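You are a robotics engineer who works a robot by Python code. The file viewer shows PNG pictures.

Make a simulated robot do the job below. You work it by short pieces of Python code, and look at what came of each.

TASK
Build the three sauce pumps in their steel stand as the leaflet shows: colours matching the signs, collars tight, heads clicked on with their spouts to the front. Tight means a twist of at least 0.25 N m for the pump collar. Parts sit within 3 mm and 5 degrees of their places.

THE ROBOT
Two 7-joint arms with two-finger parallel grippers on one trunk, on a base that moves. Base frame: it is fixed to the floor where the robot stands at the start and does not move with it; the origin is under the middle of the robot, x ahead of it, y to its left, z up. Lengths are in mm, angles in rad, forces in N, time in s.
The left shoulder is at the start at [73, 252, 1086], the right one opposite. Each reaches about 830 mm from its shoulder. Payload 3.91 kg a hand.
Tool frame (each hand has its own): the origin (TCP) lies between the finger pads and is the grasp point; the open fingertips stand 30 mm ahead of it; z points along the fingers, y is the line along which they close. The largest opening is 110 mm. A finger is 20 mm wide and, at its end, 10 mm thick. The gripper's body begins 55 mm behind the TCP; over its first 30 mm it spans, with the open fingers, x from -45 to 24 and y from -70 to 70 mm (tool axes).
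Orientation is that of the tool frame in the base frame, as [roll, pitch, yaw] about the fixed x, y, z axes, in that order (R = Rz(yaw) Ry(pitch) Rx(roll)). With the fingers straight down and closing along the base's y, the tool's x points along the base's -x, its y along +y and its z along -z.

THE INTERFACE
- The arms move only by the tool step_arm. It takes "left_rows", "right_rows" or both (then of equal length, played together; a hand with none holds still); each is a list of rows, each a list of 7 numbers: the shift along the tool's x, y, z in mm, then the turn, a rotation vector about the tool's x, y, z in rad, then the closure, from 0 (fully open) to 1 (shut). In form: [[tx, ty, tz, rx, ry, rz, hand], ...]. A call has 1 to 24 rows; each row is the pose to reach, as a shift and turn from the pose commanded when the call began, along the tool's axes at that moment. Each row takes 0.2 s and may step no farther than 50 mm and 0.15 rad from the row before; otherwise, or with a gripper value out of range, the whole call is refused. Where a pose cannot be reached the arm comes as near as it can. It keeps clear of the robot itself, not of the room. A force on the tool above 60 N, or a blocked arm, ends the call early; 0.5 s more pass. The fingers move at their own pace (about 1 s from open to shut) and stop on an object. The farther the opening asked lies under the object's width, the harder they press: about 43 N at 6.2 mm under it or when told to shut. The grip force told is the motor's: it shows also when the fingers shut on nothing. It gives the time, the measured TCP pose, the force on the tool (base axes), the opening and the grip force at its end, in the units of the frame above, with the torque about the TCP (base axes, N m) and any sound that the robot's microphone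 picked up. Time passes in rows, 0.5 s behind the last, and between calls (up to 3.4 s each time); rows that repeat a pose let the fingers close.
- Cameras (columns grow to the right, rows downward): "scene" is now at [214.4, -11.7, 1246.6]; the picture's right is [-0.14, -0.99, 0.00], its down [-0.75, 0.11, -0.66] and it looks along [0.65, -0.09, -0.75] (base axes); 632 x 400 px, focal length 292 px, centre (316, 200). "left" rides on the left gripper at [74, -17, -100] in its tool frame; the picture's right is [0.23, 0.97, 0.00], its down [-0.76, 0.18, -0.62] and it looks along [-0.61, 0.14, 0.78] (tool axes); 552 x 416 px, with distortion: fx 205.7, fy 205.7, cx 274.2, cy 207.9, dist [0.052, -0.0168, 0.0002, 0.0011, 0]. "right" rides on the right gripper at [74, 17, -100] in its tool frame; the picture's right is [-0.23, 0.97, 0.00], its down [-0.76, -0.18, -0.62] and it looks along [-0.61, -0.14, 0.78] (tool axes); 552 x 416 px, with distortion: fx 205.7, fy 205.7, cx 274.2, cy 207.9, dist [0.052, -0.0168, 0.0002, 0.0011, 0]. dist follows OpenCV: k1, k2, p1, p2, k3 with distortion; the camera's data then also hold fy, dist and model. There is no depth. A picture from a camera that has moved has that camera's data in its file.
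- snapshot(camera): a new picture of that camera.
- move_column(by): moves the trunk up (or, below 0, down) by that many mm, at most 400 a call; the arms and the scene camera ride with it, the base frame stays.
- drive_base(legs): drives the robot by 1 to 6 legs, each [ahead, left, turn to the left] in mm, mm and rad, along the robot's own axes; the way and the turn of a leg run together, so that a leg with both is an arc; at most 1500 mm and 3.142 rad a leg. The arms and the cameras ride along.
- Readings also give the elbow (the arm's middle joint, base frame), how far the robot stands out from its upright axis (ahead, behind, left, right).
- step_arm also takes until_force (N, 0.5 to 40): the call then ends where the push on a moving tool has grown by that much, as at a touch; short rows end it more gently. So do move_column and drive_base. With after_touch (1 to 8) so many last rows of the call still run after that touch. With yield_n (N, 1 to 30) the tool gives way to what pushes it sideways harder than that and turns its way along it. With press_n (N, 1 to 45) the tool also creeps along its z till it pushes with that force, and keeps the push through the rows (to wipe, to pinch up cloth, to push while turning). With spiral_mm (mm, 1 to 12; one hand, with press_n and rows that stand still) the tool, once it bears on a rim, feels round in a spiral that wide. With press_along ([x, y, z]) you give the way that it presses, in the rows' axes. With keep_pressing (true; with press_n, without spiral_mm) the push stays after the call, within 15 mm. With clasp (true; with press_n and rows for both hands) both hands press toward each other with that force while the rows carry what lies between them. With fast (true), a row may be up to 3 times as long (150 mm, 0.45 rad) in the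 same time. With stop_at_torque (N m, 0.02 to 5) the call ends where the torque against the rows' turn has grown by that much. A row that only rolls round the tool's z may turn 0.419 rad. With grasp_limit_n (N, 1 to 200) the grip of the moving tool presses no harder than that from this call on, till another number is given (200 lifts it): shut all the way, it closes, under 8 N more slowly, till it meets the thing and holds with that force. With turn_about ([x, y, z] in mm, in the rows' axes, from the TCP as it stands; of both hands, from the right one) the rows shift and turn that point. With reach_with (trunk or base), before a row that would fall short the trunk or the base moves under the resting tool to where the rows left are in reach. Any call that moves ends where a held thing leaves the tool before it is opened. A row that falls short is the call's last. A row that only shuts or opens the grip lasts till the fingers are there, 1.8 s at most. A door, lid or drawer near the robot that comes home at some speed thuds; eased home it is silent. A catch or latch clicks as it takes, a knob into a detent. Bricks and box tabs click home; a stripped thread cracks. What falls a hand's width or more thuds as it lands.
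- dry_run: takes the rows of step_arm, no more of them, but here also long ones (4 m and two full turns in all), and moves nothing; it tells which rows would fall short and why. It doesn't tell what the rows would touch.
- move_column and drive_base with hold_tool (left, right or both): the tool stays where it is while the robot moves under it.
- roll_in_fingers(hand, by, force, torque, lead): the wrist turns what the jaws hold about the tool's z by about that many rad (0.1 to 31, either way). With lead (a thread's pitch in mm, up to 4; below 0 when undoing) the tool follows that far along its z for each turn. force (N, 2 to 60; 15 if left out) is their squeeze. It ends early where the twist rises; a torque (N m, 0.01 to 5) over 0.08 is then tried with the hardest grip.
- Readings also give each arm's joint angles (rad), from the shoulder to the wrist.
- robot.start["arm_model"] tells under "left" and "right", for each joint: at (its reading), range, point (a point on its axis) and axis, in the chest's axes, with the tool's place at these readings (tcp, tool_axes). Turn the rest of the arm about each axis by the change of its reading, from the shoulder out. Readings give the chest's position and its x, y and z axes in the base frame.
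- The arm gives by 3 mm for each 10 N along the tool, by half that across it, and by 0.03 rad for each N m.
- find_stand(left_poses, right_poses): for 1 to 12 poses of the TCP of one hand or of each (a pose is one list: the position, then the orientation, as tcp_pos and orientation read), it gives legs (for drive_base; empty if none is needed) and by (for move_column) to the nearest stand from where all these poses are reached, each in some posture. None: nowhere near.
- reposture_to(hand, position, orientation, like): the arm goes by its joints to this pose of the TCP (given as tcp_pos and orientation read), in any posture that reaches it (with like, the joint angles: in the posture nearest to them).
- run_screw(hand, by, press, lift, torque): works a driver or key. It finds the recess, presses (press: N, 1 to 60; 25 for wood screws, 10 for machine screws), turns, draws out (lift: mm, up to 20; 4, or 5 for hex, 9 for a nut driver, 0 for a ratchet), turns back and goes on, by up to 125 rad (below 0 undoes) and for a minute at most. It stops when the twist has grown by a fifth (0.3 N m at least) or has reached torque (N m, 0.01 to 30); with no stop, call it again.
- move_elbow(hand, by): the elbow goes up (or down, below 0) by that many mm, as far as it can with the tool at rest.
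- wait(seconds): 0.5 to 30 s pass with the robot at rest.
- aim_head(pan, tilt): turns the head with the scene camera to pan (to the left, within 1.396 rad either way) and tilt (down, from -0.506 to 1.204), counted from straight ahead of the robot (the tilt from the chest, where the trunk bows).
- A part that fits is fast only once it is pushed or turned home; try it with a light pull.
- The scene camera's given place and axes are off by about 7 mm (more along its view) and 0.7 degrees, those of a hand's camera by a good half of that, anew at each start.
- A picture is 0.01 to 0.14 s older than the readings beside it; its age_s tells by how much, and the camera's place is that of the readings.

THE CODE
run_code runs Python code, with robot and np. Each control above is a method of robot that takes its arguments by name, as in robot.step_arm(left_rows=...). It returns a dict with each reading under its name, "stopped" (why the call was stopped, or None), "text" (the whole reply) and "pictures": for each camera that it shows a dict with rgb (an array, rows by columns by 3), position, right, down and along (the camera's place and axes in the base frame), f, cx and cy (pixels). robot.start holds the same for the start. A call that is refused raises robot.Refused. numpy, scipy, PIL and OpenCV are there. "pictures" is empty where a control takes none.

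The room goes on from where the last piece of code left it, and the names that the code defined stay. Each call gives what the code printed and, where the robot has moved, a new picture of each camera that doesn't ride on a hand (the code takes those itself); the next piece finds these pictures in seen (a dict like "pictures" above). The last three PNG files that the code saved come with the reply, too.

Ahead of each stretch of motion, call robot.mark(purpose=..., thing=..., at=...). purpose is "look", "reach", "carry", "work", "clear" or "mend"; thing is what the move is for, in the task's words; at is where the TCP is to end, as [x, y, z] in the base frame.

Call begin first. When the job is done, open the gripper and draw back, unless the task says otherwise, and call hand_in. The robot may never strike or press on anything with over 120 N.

Request:
begin()

```text
The code runs in /workdir/runs/start0.
time_s: 0.0
left_tcp_pos: [479.6, 22.7, 1088.7]
left_orientation: [-3.142, 0.0, -3.139]
left_force: [-1.0, -0.4, 0.8]
left_ft_torque: [0.02, 0.03, -0.02]
left_finger_gap: 109.9
left_grasp_force: 0.1
left_joint angles: [2.29, 0.209, -1.216, 1.525, 1.745, -1.965, 1.386]
left_elbow: [395.7, 295.1, 1158.7]
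right_tcp_pos: [502.0, -365.3, 1088.0]
right_orientation: [-3.141, -0.001, 3.141]
right_force: [-1.0, -0.1, 0.6]
right_ft_torque: [-0.03, 0.0, 0.01]
right_finger_gap: 109.8
right_grasp_force: 0.0
right_joint angles: [-0.059, 2.272, 0.756, 1.63, 2.135, -1.564, 0.508]
right_elbow: [223.2, -494.2, 1263.3]
trunk travel left (down, up): [-350.0, 164.0]
robot x, y, heading: [1.6, 2.8, 0.002]
stands out: [552.0, 306.0, 364.0, 573.0]
chest position: [55.8, -0.2, 1096.6]
chest axes: [[0.8595, 0.0, -0.5112], [0.0, 1.0, 0.0], [0.5112, 0.0, 0.8595]]
head pan, tilt: [-0.141, 0.855]
at 0 s; pictures: scene
```

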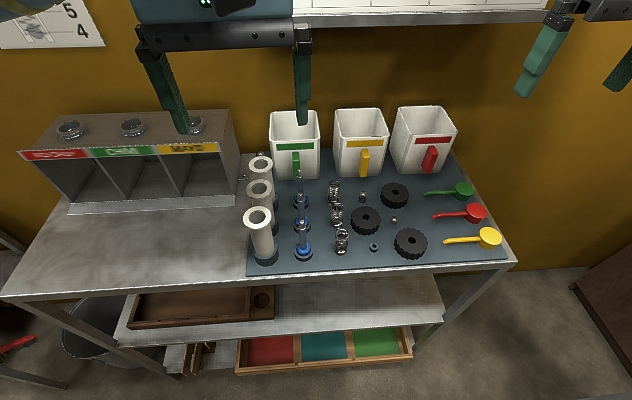

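```python
import numpy as np, cv2
from PIL import Image
print(robot.start.keys())
print(robot.start['text'])
print(robot.start['arm_model'])
p=robot.start['pictures']['scene']
print({k:v for k,v in p.items() if k!='rgb'})
def save(img,name,scale=2,crop=None):
    a=img if crop is None else img[crop[1]:crop[3],crop[0]:crop[2]]
    a=cv2.resize(np.ascontiguousarray(a),None,fx=scale,fy=scale,interpolation=cv2.INTER_CUBIC)
    Image.fromarray(a).save(name)
save(p['rgb'],'a.png',4,(220,90,530,290))
for c in ['left','right']:
    r=robot.snapshot(camera=c)
    q=r['pictures'][c]
    print({k:v for k,v in q.items() if k!='rgb'})
    save(q['rgb'],c+'.png',2)
```

```text
dict_keys(['stopped', 'text', 'time_s', 'left_tcp_pos', 'left_orientation', 'left_force', 'left_ft_torque', 'left_finger_gap', 'left_grasp_force', 'left_joint angles', 'left_elbow', 'right_tcp_pos', 'right_orientation', 'right_force', 'right_ft_torque', 'right_finger_gap', 'right_grasp_force', 'right_joint angles', 'right_elbow', 'trunk travel left (down, up)', 'robot x, y, heading', 'stands out', 'chest position', 'chest axes', 'head pan, tilt', 'pictures', 'arm_model'])
time_s: 0.0
left_tcp_pos: [479.6, 22.7, 1088.7]
left_orientation: [-3.142, 0.0, -3.139]
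left_force: [-1.0, -0.4, 0.8]
left_ft_torque: [0.02, 0.03, -0.02]
left_finger_gap: 109.9
left_grasp_force: 0.1
left_joint angles: [2.29, 0.209, -1.216, 1.525, 1.745, -1.965, 1.386]
left_elbow: [395.7, 295.1, 1158.7]
right_tcp_pos: [502.0, -365.3, 1088.0]
right_orientation: [-3.141, -0.001, 3.141]
right_force: [-1.0, -0.1, 0.6]
right_ft_torque: [-0.03, 0.0, 0.01]
right_finger_gap: 109.8
right_grasp_force: 0.0
right_joint angles: [-0.059, 2.272, 0.756, 1.63, 2.135, -1.564, 0.508]
right_elbow: [223.2, -494.2, 1263.3]
trunk travel left (down, up): [-350.0, 164.0]
robot x, y, heading: [1.6, 2.8, 0.002]
stands out: [552.0, 306.0, 364.0, 573.0]
chest position: [55.8, -0.2, 1096.6]
chest axes: [[0.8595, 0.0, -0.5112], [0.0, 1.0, 0.0], [0.5112, 0.0, 0.8595]]
head pan, tilt: [-0.141, 0.855]
{'left': {'at': [2.28917, 0.20874, -1.21615, 1.52542, 1.74515, -1.96507, 1.38509], 'range': [[-1.15192, 2.96706], [-0.40143, 2.56563], [-2.56563, 2.56563], [0.03491, 2.51327], [-2.86234, 2.86234], [-2.00713, 2.00713], [-3.00197, 3.00197]], 'point': [[20.0, 182.0, 0.0], [20.0, 252.0, 0.0], [93.5, 272.7, 64.3], [262.7, 293.4, 226.0], [280.0, 211.7, 285.8], [269.9, 22.2, 373.2], [298.0, 22.2, 325.9]], 'axis': [[0.0, -1.0, 0.0], [-0.6582, 0.0, 0.7529], [-0.7365, -0.2072, -0.6439], [0.6714, -0.3397, -0.6587], [0.0488, 0.9071, -0.4181], [-0.8447, -0.1859, -0.5019], [-0.5108, 0.0002, 0.8597]], 'slides': [False, False, False, False, False, False, False], 'tcp': [366.9, 22.2, 209.8], 'tool_axes': [[-0.8597, -0.0013, -0.5108], [-0.001, 1.0, -0.0008], [0.5108, -0.0002, -0.8597]]}, 'right': {'at': [-0.06004, 2.27172, 0.75503, 1.62944, 2.13384, -1.56312, 0.50772], 'range': [[-1.15192, 2.96706], [-0.40143, 2.56563], [-2.56563, 2.56563], [0.03491, 2.51327], [-2.86234, 2.86234], [-2.00713, 2.00713], [-3.00197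, 3.00197]], 'point': [[20.0, -182.0, 0.0], [20.0, -252.0, 0.0], [23.9, -328.3, 64.3], [55.6, -493.1, 228.6], [132.3, -467.4, 292.1], [290.0, -365.9, 384.1], [318.1, -365.9, 336.8]], 'axis': [[0.0, -1.0, 0.0], [-0.9982, 0.0, 0.0599], [0.0386, -0.7642, 0.6438], [-0.6507, 0.4697, 0.5966], [0.7547, 0.486, 0.4406], [0.4175, -0.8739, 0.2488], [0.5117, -0.0001, -0.8592]], 'slides': [False, False, False, False, False, False, False], 'tcp': [387.2, -365.9, 220.9], 'tool_axes': [[-0.8592, 0.0002, -0.5117], [0.0002, 1.0, 0.0], [0.5117, -0.0001, -0.8592]]}}
{'position': array([ 214.4,  -11.7, 1246.6]), 'right': array([-0.14  , -0.9901,  0.    ]), 'down': array([-0.7469,  0.1056, -0.6565]), 'along': array([ 0.65  , -0.0919, -0.7543]), 'f': 291.8, 'cx': 316.0, 'cy': 200.0, 'age_s': 0.077}
{'position': array([ 403.7,    5.3, 1188.4]), 'right': array([-2.284e-01,  9.736e-01, -4.000e-04]), 'down': array([0.7612, 0.1788, 0.6234]), 'along': array([ 0.607 ,  0.1421, -0.7819]), 'f': 205.7, 'cx': 274.2, 'cy': 207.9, 'fy': 205.7, 'dist': array([ 0.052 , -0.0168,  0.0002,  0.0011,  0.    ]), 'model': 'radial', 'age_s': 0.08}
{'position': array([ 427.6, -348.2, 1187.8]), 'right': array([2.276e-01, 9.737e-01, 3.000e-04]), 'down': array([ 0.7623, -0.1785,  0.6221]), 'along': array([ 0.6059, -0.1413, -0.7829]), 'f': 205.7, 'cx': 274.2, 'cy': 207.9, 'fy': 205.7, 'dist': array([ 0.052 , -0.0168,  0.0002,  0.0011,  0.    ]), 'model': 'radial', 'age_s': 0.103}
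at 0 s; pictures: a.png, left.png, right.png
```

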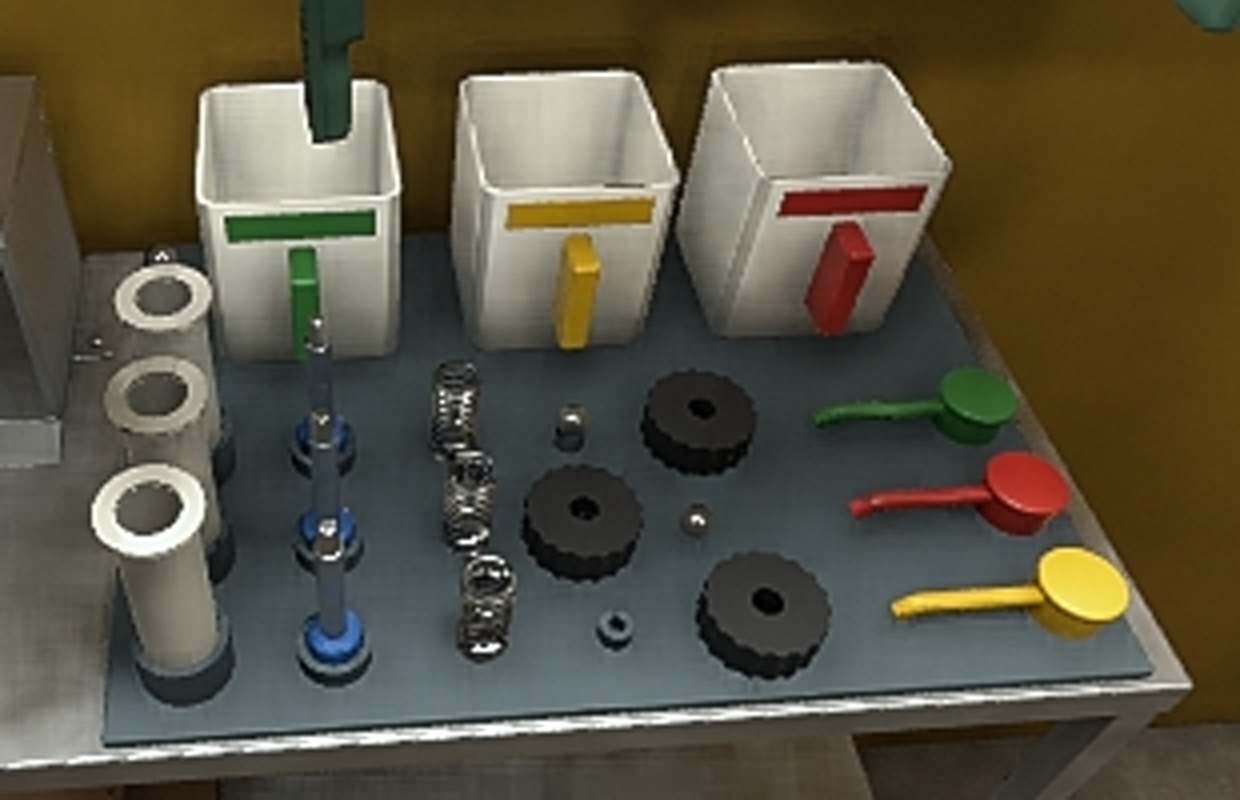

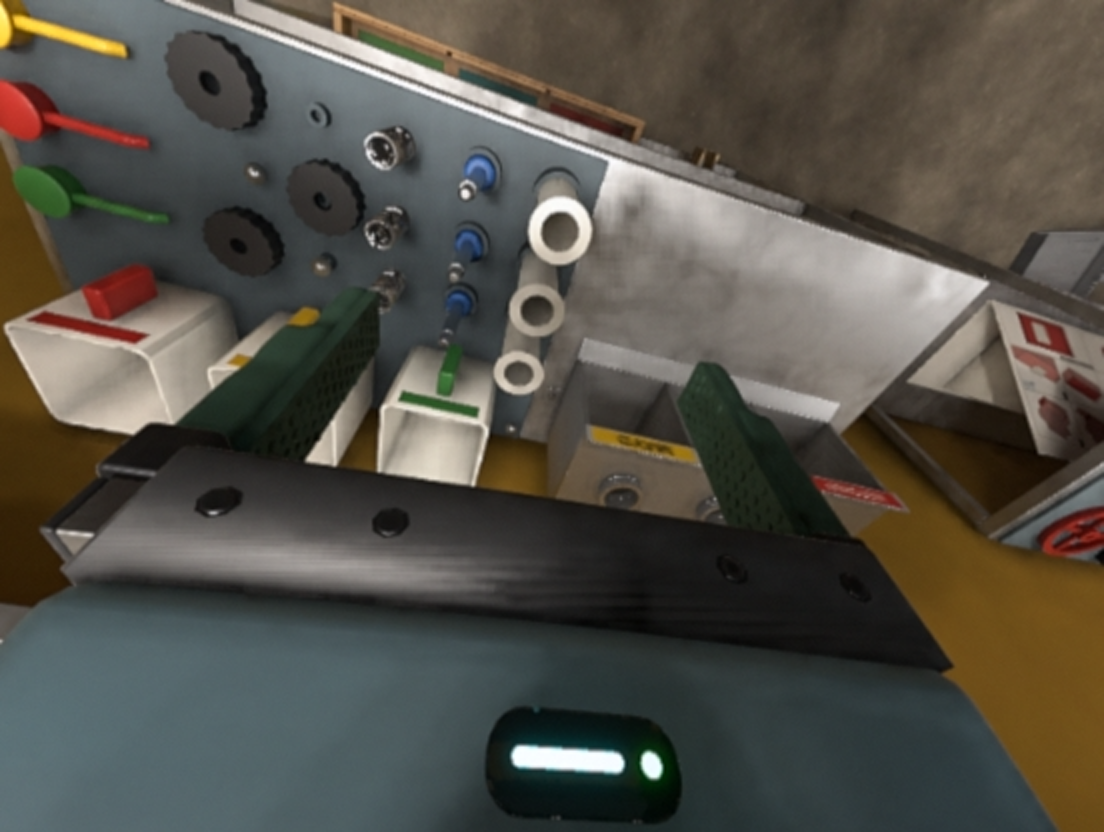

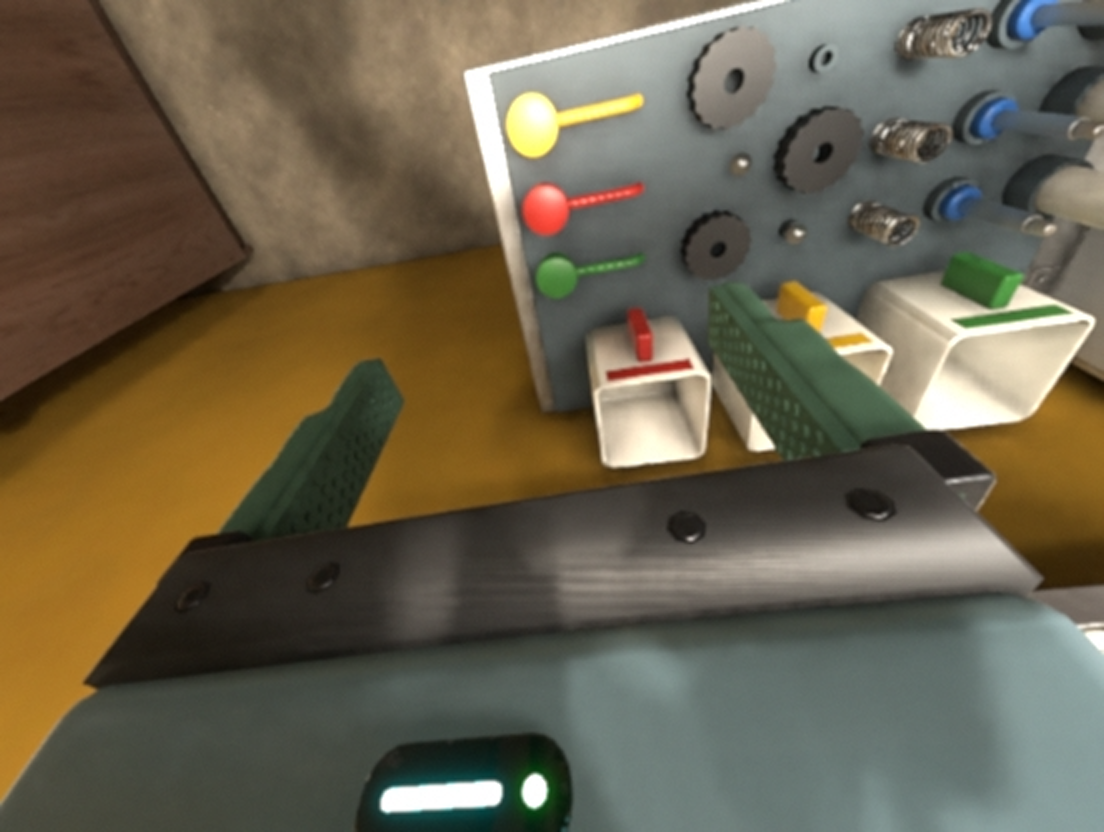

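```python
S0=robot.start['pictures']['scene']
L0=robot.snapshot(camera='left')['pictures']['left']
R0=robot.snapshot(camera='right')['pictures']['right']
robot.mark(purpose="look",thing="leaflet",at=[480,23,1089])
r=robot.aim_head(pan=-0.25,tilt=0.15)
print(r['text'])
q=robot.snapshot(camera='scene')['pictures']['scene']
save(q['rgb'],'a.png',2)
```

```text
time_s: 1.5
left_tcp_pos: [479.6, 22.7, 1088.7]
left_orientation: [-3.142, 0.0, -3.139]
left_force: [0.9, 0.2, -0.6]
left_ft_torque: [-0.01, 0.01, -0.02]
left_finger_gap: 109.9
left_grasp_force: 0.1
left_joint angles: [2.29, 0.209, -1.216, 1.525, 1.745, -1.965, 1.386]
left_elbow: [395.7, 295.1, 1158.7]
right_tcp_pos: [502.0, -365.3, 1088.0]
right_orientation: [-3.141, -0.001, 3.141]
right_force: [0.3, 0.2, 0.4]
right_ft_torque: [-0.01, 0.02, -0.02]
right_finger_gap: 109.8
right_grasp_force: 0.1
right_joint angles: [-0.059, 2.272, 0.756, 1.63, 2.135, -1.564, 0.508]
right_elbow: [223.2, -494.2, 1263.3]
trunk travel left (down, up): [-350.0, 164.0]
robot x, y, heading: [1.6, 2.8, 0.002]
stands out: [552.0, 306.0, 364.0, 573.0]
chest position: [55.8, -0.2, 1096.6]
chest axes: [[0.8595, 0.0, -0.5112], [0.0, 1.0, 0.0], [0.5112, 0.0, 0.8595]]
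head pan, tilt: [-0.251, 0.152]
at 1 s; pictures: scene, a.png
```

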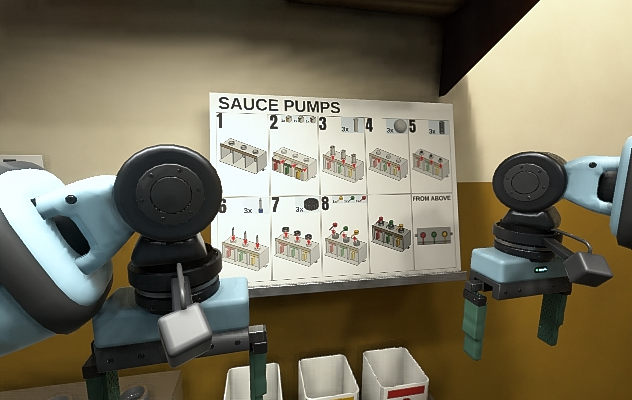

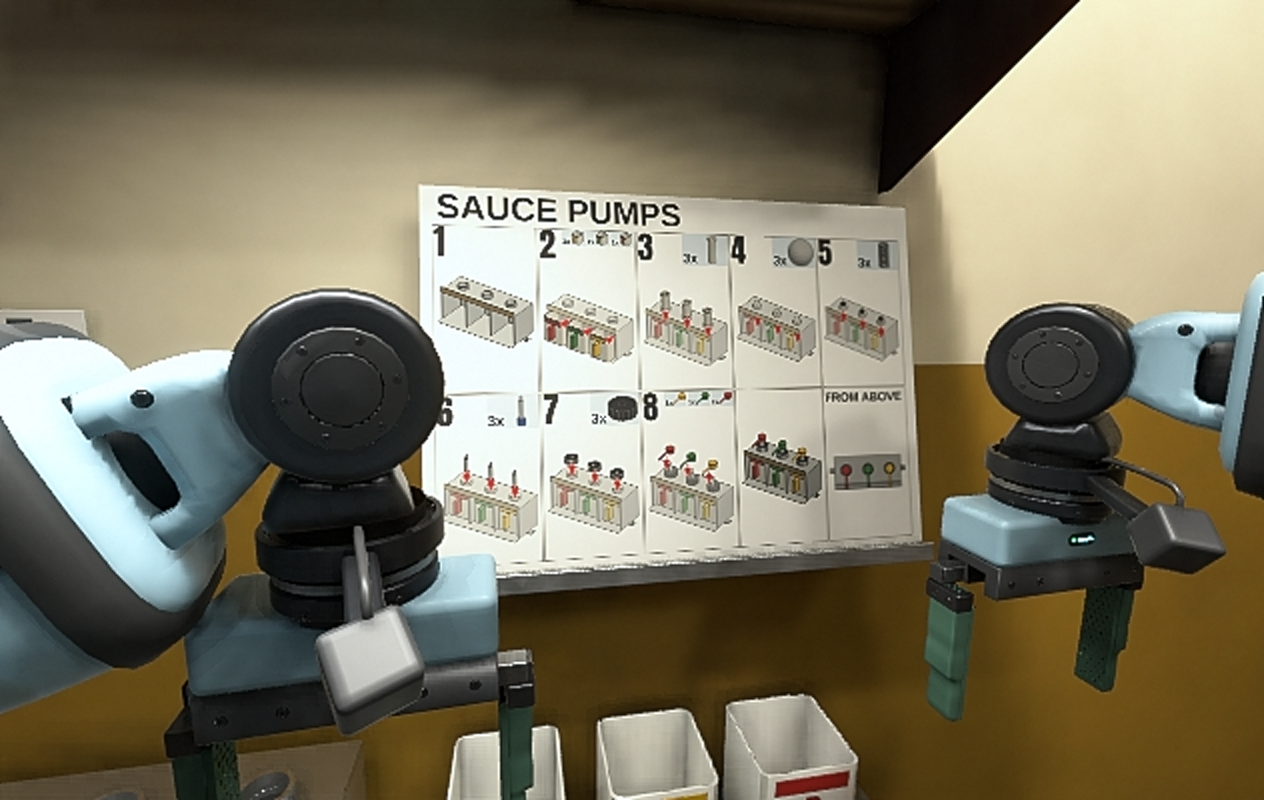

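```python
def avg(cam,n=6):
    ps=[robot.snapshot(camera=cam)['pictures'][cam] for i in range(n)]
    q=dict(ps[-1]); q['rgb']=np.clip(np.mean([p['rgb'].astype(float) for p in ps],0)+.5,0,255).astype(np.uint8)
    return q
S1=avg('scene',8)
save(S1['rgb'],'a.png',8,(205,105,345,200))
save(S1['rgb'],'b.png',8,(320,105,465,200))
save(S1['rgb'],'c.png',6,(205,190,465,290))
```

```text
at 1 s; pictures: a.png, b.png, c.png
```

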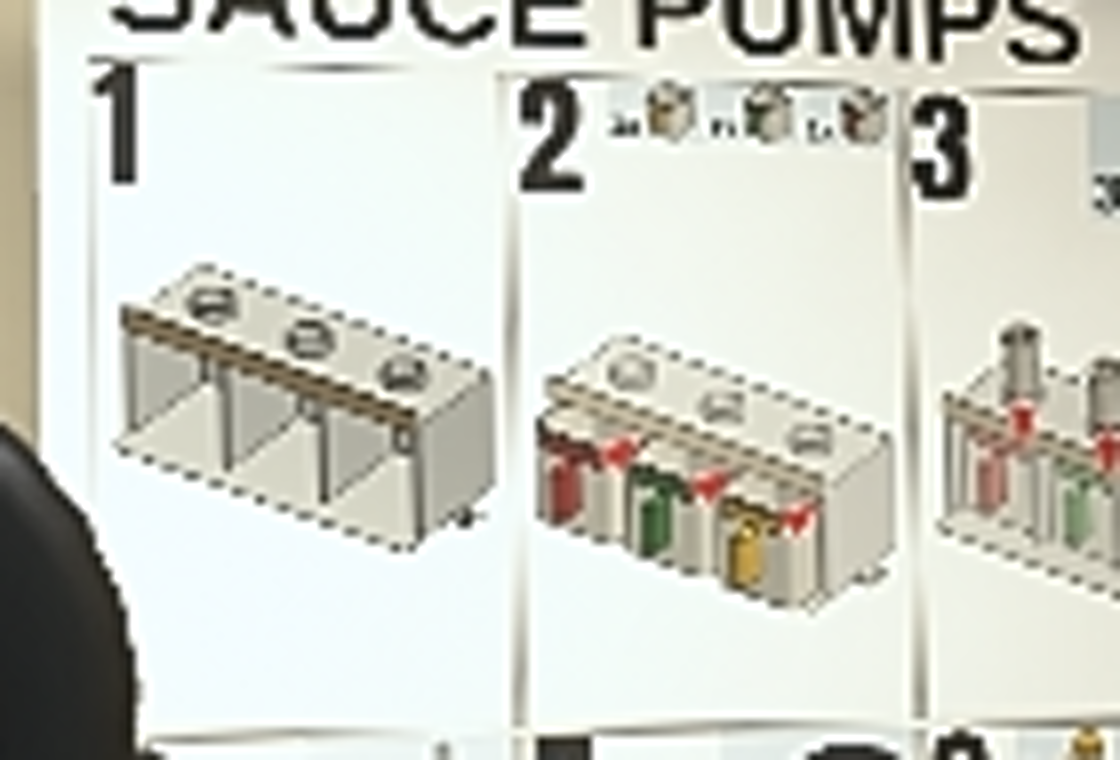

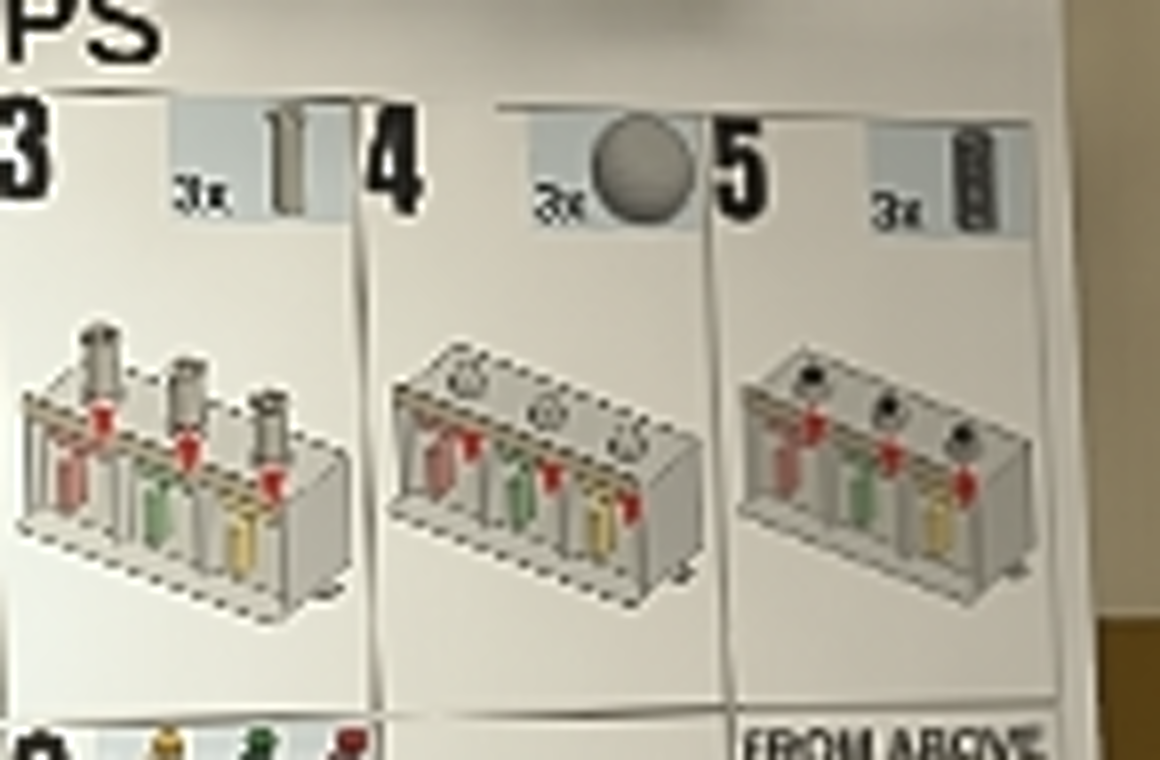

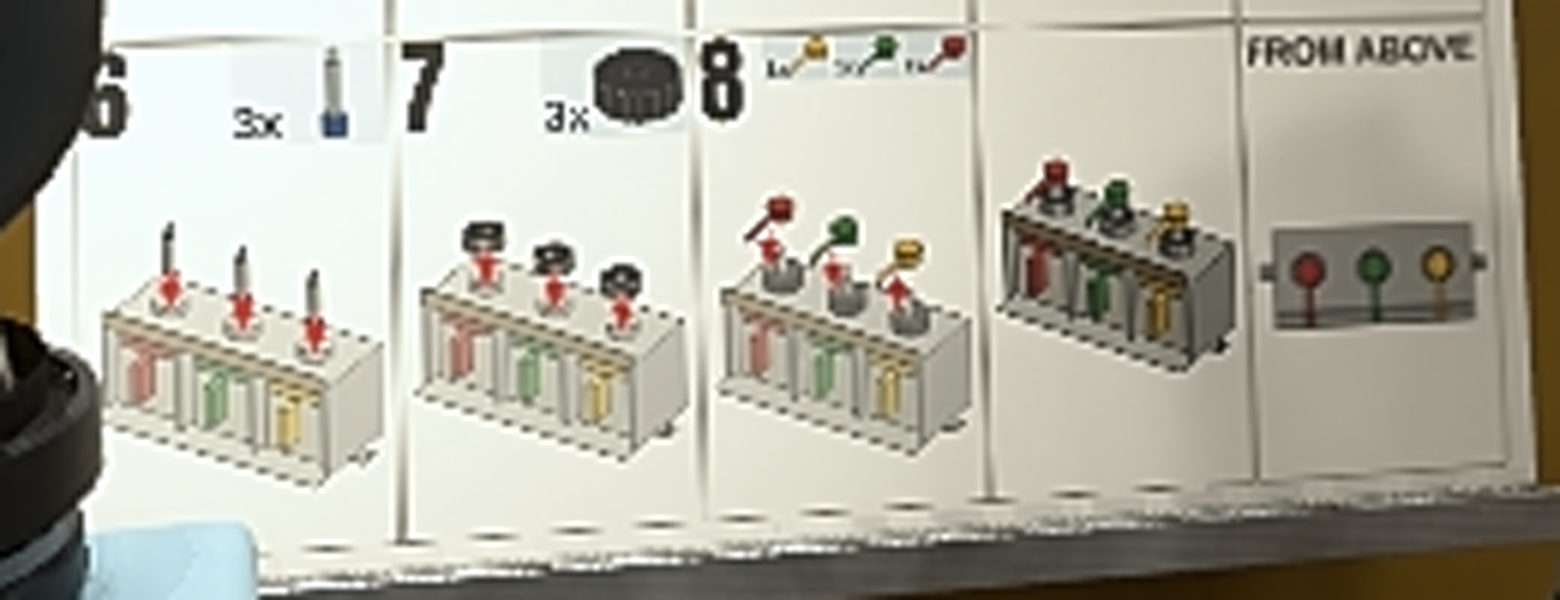

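```python
robot.mark(purpose="look",thing="steel stand",at=[480,23,1089])
r=robot.aim_head(pan=0.2,tilt=0.8)
S2=avg('scene',8)
L0=avg('left',8); R0=avg('right',8)
print({k:v for k,v in S2.items() if k!='rgb'})
save(S2['rgb'],'a.png',4,(100,90,420,330))
save(L0['rgb'],'b.png',5,(170,60,460,280))
save(R0['rgb'],'c.png',4,(220,0,552,240))
```

```text
{'position': array([ 216.6,   17.3, 1251.4]), 'right': array([ 0.2   , -0.9798,  0.    ]), 'down': array([-0.7015, -0.1432, -0.6981]), 'along': array([ 0.684 ,  0.1396, -0.716 ]), 'f': 291.8, 'cx': 316.0, 'cy': 200.0, 'age_s': 0.091}
at 3 s; pictures: scene, a.png, b.png, c.png
```

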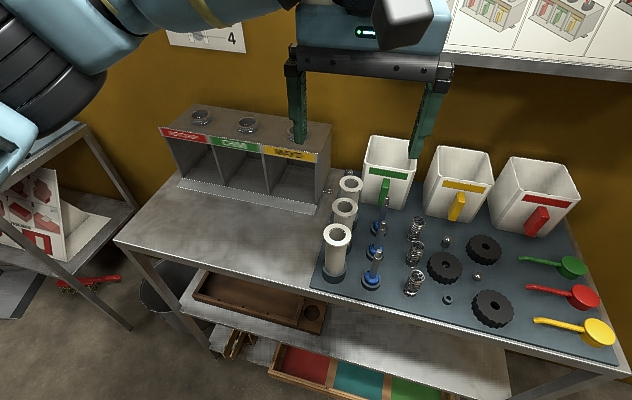

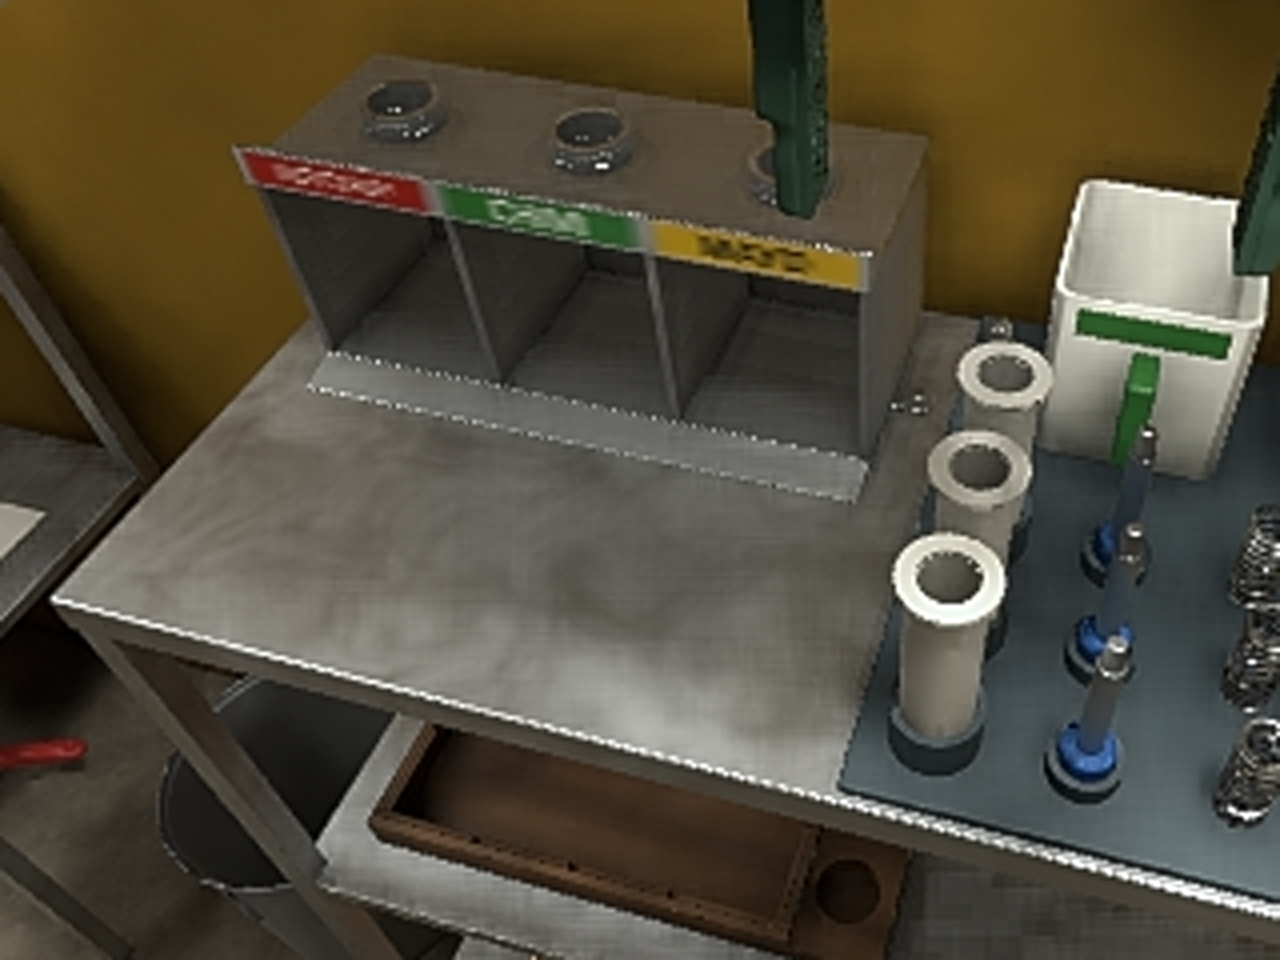

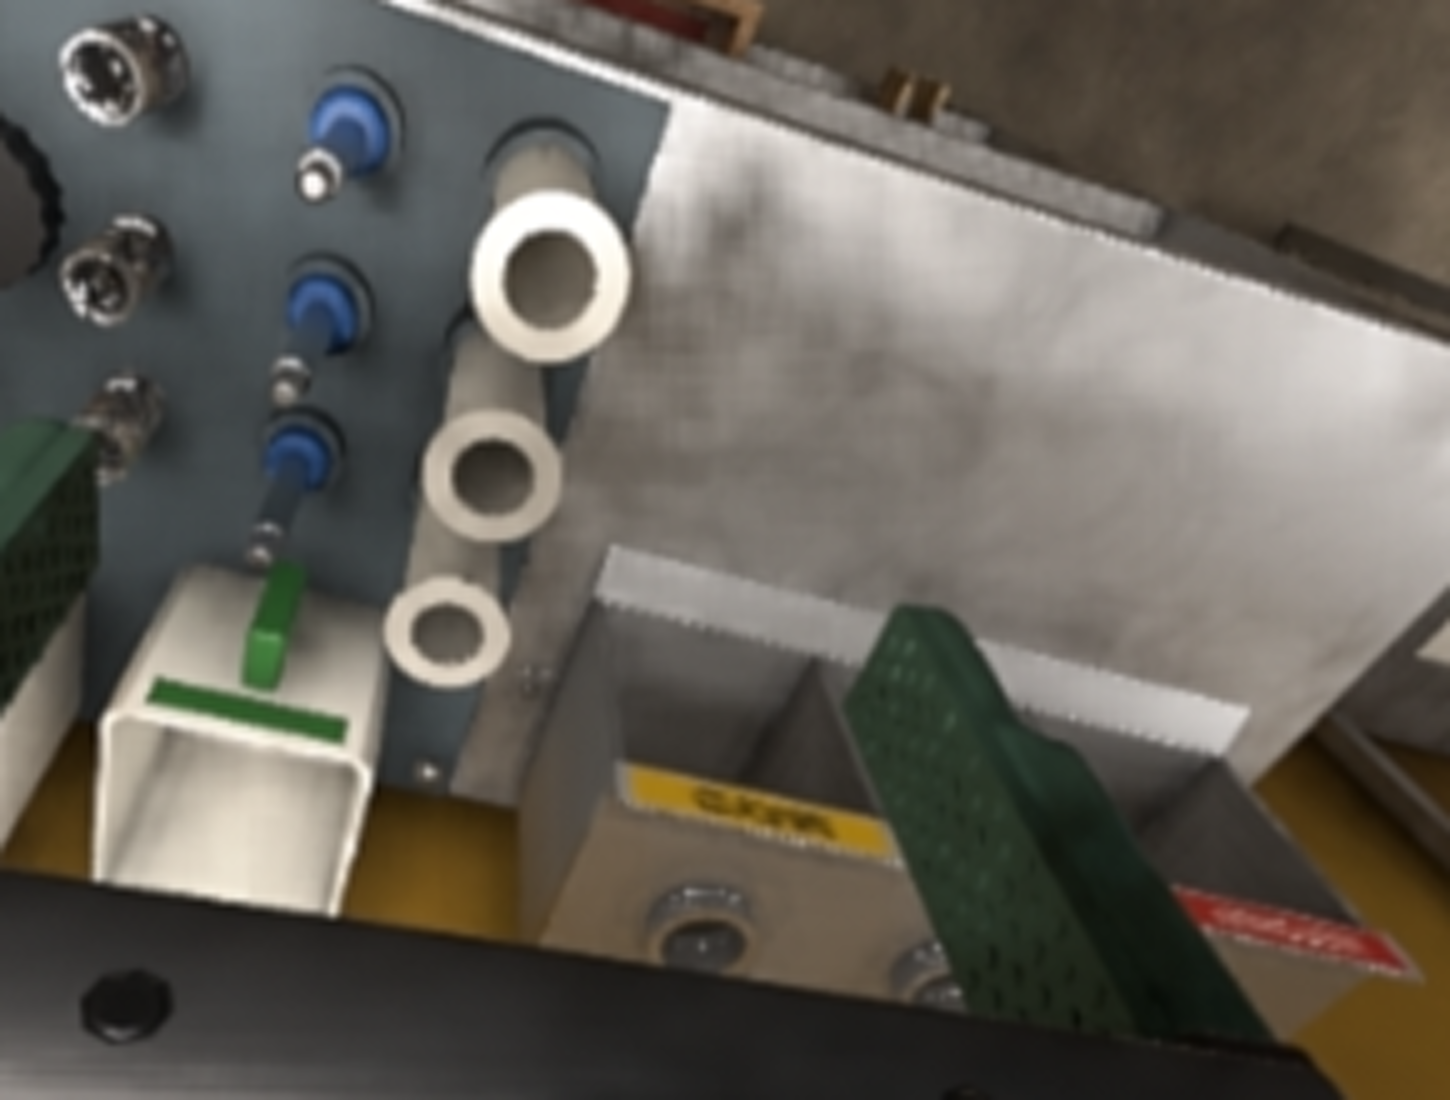

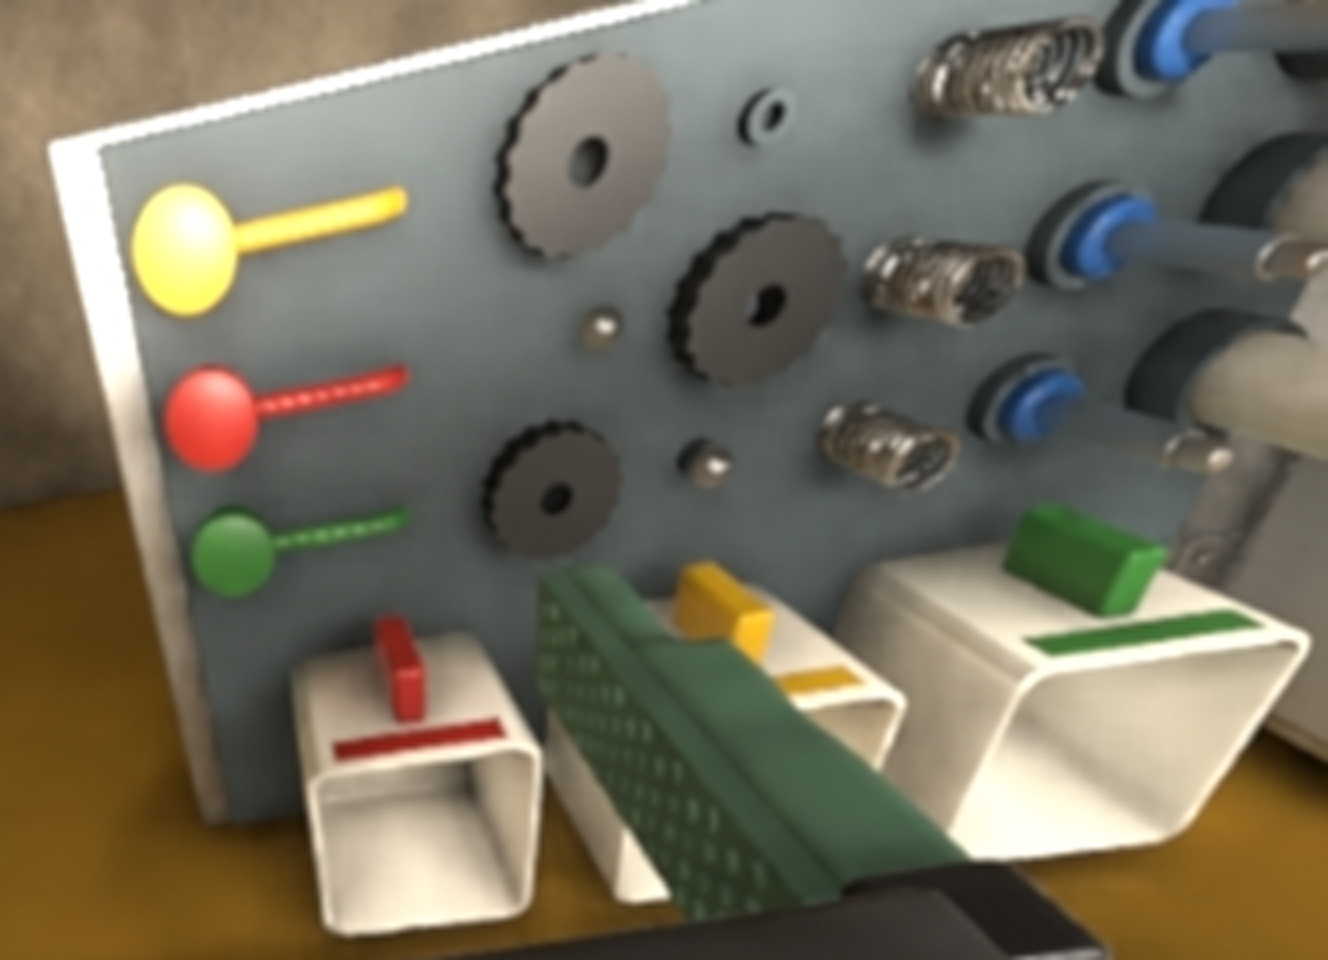

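```python
from scipy.spatial.transform import Rotation as Rot
from scipy.optimize import least_squares
def Kof(p): return np.array([[p['f'],0,p['cx']],[0,p.get('fy',p['f']),p['cy']],[0,0,1.]])
def Dof(p): return np.array(p.get('dist',np.zeros(5)),float)
def Rcam(p):
    M=np.stack([p['right'],p['down'],p['along']],1).astype(float)
    u,s,vt=np.linalg.svd(M); return u@vt
def ray(p,uv):
    n=cv2.undistortPoints(np.array([[uv]],float),Kof(p),Dof(p))[0,0]
    d=Rcam(p)@np.array([n[0],n[1],1.]); return np.array(p['position'],float),d/np.linalg.norm(d)
def proj(p,X):
    X=np.atleast_2d(np.array(X,float)); c=(X-p['position'])@Rcam(p)
    x=c[:,0]/c[:,2]; y=c[:,1]/c[:,2]; k1,k2,p1,p2,k3=Dof(p); r2=x*x+y*y
    s=1+k1*r2+k2*r2*r2+k3*r2**3
    xd=x*s+2*p1*x*y+p2*(r2+2*x*x); yd=y*s+p1*(r2+2*y*y)+2*p2*x*y
    return np.stack([p['f']*xd+p['cx'],p.get('fy',p['f'])*yd+p['cy']],1)
def onz(p,uv,z):
    o,d=ray(p,uv); return o+d*(z-o[2])/d[2]
def tri(obs):
    A=np.zeros((3,3));b=np.zeros(3)
    for p,uv in obs:
        o,d=ray(p,uv); M=np.eye(3)-np.outer(d,d); A+=M;b+=M@o
    X=np.linalg.solve(A,b)
    return X,[np.round(proj(p,X)[0]-uv,1).tolist() for p,uv in obs]
def px(X,Y,crop,s): return (crop[0]+(X+.5)/s-.5,crop[1]+(Y+.5)/s-.5)
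l=lambda X,Y:(L0,px(X,Y,(170,60),5))
rr=lambda X,Y:(R0,px(X,Y,(220,0),4))
s2=lambda X,Y:(S2,px(X,Y,(100,90),4))
s0=lambda X,Y:(S0,px(X,Y,(220,90),4))
l2=lambda X,Y:(L0,px(X,Y,(0,0),2))
F={
'barrel1':[l(551,277),s2(949,579),s0(149,510)],
'barrel2':[l(492,476),s2(979,468),s0(156,394)],
'barrel3':[l(447,632),s2(1005,375),s0(163,297)],
'rod1':[l(314,184),s2(1116,648),s0(328,530)],
'rod2':[l(286,388),s2(1133,533),s0(321,418)],
'rod3':[l(261,553),s2(1148,436),s0(317,326),rr(1218,458)],
'ball3':[l(428,772),s2(998,332),s0(162,260)],
'ball2':[l2(255,172),rr(601,328),s0(696,521)],
'ball1':[l2(323,266),rr(711,465),s0(572,419)],
'ring':[l2(318,115),rr(772,115),s0(616,625)],
'collar1':[l2(210,82),rr(589,161),s0(768,600)],
'collar2':[l2(322,200),rr(767,304),s0(584,508)],
'collar3':[l2(237,246),rr(556,498),s0(702,408)],
'headY':[rr(184,249),s0(1082,585)],
'headR':[rr(210,419),s0(1026,484)],
'headG':[l2(42,192),rr(233,553),s0(978,397)],
'matFL':[l(672,103),s2(839,790),s0(104,742)],
'matFR':[rr(101,150),s0(1151,671)],
'lipR':[l(612,546),s2(856,500)],
'lipL':[l(1249,709),s2(308,386)],
'signR':[l(617,804),s2(871,255)],
'signL':[l(1422,981),s2(236,149)],
'spring1':[l(103,72),rr(1068,62),s0(490,576)],
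'spring2':[l(97,288),rr(985,283),s0(470,470)],
'spring3':[rr(925,460),s0(457,378)],
}
for k,o in F.items():
    X,e=tri(o); print(k,np.round(X,1),e)
```

```text
barrel1 [467.8  33.4 927.6] [[5.2, 1.4], [3.9, -0.2], [0.9, 1.0]]
barrel2 [516.9  29.7 933.5] [[4.7, 1.2], [3.8, -0.3], [0.7, 1.0]]
barrel3 [563.4  26.1 939.4] [[3.9, 1.0], [3.5, -0.2], [0.3, 0.9]]
rod1 [464.9 -26.8 909. ] [[4.4, 0.7], [3.6, -0.8], [0.3, 0.8]]
rod2 [512.5 -29.1 916.3] [[3.4, 0.4], [3.2, -0.8], [0.0, 0.8]]
rod3 [585.2 -36.8 889. ] [[2.2, 3.5], [2.7, 2.6], [1.7, 3.4], [5.2, 2.6]]
ball3 [688.   36.7 855.4] [[2.9, 0.7], [3.0, 0.0], [0.2, 0.6]]
ball2 [ 516.2 -208.2  804.8] [[0.9, 2.1], [3.2, 2.6], [3.6, 3.5]]
ball1 [ 578.  -162.2  812.6] [[0.2, 2.0], [3.4, 2.8], [3.0, 4.3]]
ring [ 465.5 -155.5  805.3] [[0.8, 2.2], [3.8, 3.4], [3.8, 3.9]]
collar1 [ 462.  -220.1  817.5] [[0.7, 2.2], [3.6, 3.4], [3.8, 3.7]]
collar2 [ 520.4 -153.5  818.3] [[0.9, 2.2], [3.6, 2.8], [3.6, 3.9]]
collar3 [ 574.2 -227.2  817.5] [[0.9, 1.5], [2.9, 2.7], [3.2, 3.4]]
headY [ 453.9 -361.8  814.9] [[3.6, 4.1], [3.8, 2.5]]
headR [ 510.7 -365.5  814.5] [[3.3, 3.6], [3.4, 2.6]]
headG [ 565.6 -368.2  815.4] [[0.3, 0.7], [2.8, 2.7], [3.1, 2.8]]
matFL [438.8  67.1 819.3] [[4.7, 1.4], [3.9, -0.7], [1.1, 1.6]]
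matFR [ 420.1 -385.1  794. ] [[3.7, 4.0], [3.9, 2.3]]
lipR [585.9  90.8 820.7] [[3.2, 1.3], [3.3, 1.3]]
lipL [611.7 403.  808. ] [[3.9, 3.1], [3.4, 3.5]]
signR [608.3  89.1 951.1] [[3.6, 2.1], [3.3, 2.0]]
signL [640.5 412.5 937.9] [[3.5, 4.0], [2.4, 3.9]]
spring1 [467.7 -96.3 852.2] [[1.1, 2.9], [4.6, 2.7], [3.9, 4.1]]
spring2 [524.7 -99.8 849.7] [[1.4, 1.7], [4.3, 3.5], [4.0, 4.1]]
spring3 [ 583.6 -101.7  847.3] [[3.1, 4.0], [2.0, 3.6]]
at 3 s; pictures: none, as the robot has not moved
```

```python
def Rof(o): return Rot.from_euler('xyz',o).as_matrix()
st=robot.start
def tool2w(pos,ori,P): return np.array(pos)+np.atleast_2d(P)@Rof(ori).T
def tipcorners(g=110):
    return np.array([[x,s*(g/2+t),30] for s in(1,-1) for x,t in((-10,0),(10,0),(10,10),(-10,10))],float)
def tile(items,name,s=10,half=18,cols=4):
    T=[]
    for p,c,pts in items:
        c=np.round(c).astype(int); x0,y0=c[0]-half,c[1]-half
        im=cv2.copyMakeBorder(p['rgb'],100,100,100,100,cv2.BORDER_CONSTANT)[y0+100:y0+100+2*half,x0+100:x0+100+2*half]
        im=cv2.resize(np.ascontiguousarray(im),None,fx=s,fy=s,interpolation=cv2.INTER_CUBIC)
        for q in pts:
            cv2.circle(im,(int((q[0]-x0+.5)*s),int((q[1]-y0+.5)*s)),3,(255,0,255),-1)
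        cv2.putText(im,f'{x0},{y0}',(3,14),cv2.FONT_HERSHEY_SIMPLEX,.5,(255,255,0),1)
        T.append(im)
    while len(T)%cols: T.append(np.zeros_like(T[0]))
    Image.fromarray(np.vstack([np.hstack(T[i:i+cols]) for i in range(0,len(T),cols)])).save(name)
items=[]
for p,h in [(S0,'left'),(S0,'right'),(S1,'right'),(S2,'left'),(L0,'left'),(R0,'right')]:
    W=tool2w(st[h+'_tcp_pos'],st[h+'_orientation'],tipcorners())
    U=proj(p,W)
    for k in(0,4): items.append((p,U[k:k+4].mean(0),U[k:k+4]))
tile(items,'a.png',s=9,half=20)
```

```text
at 3 s; pictures: a.png
```

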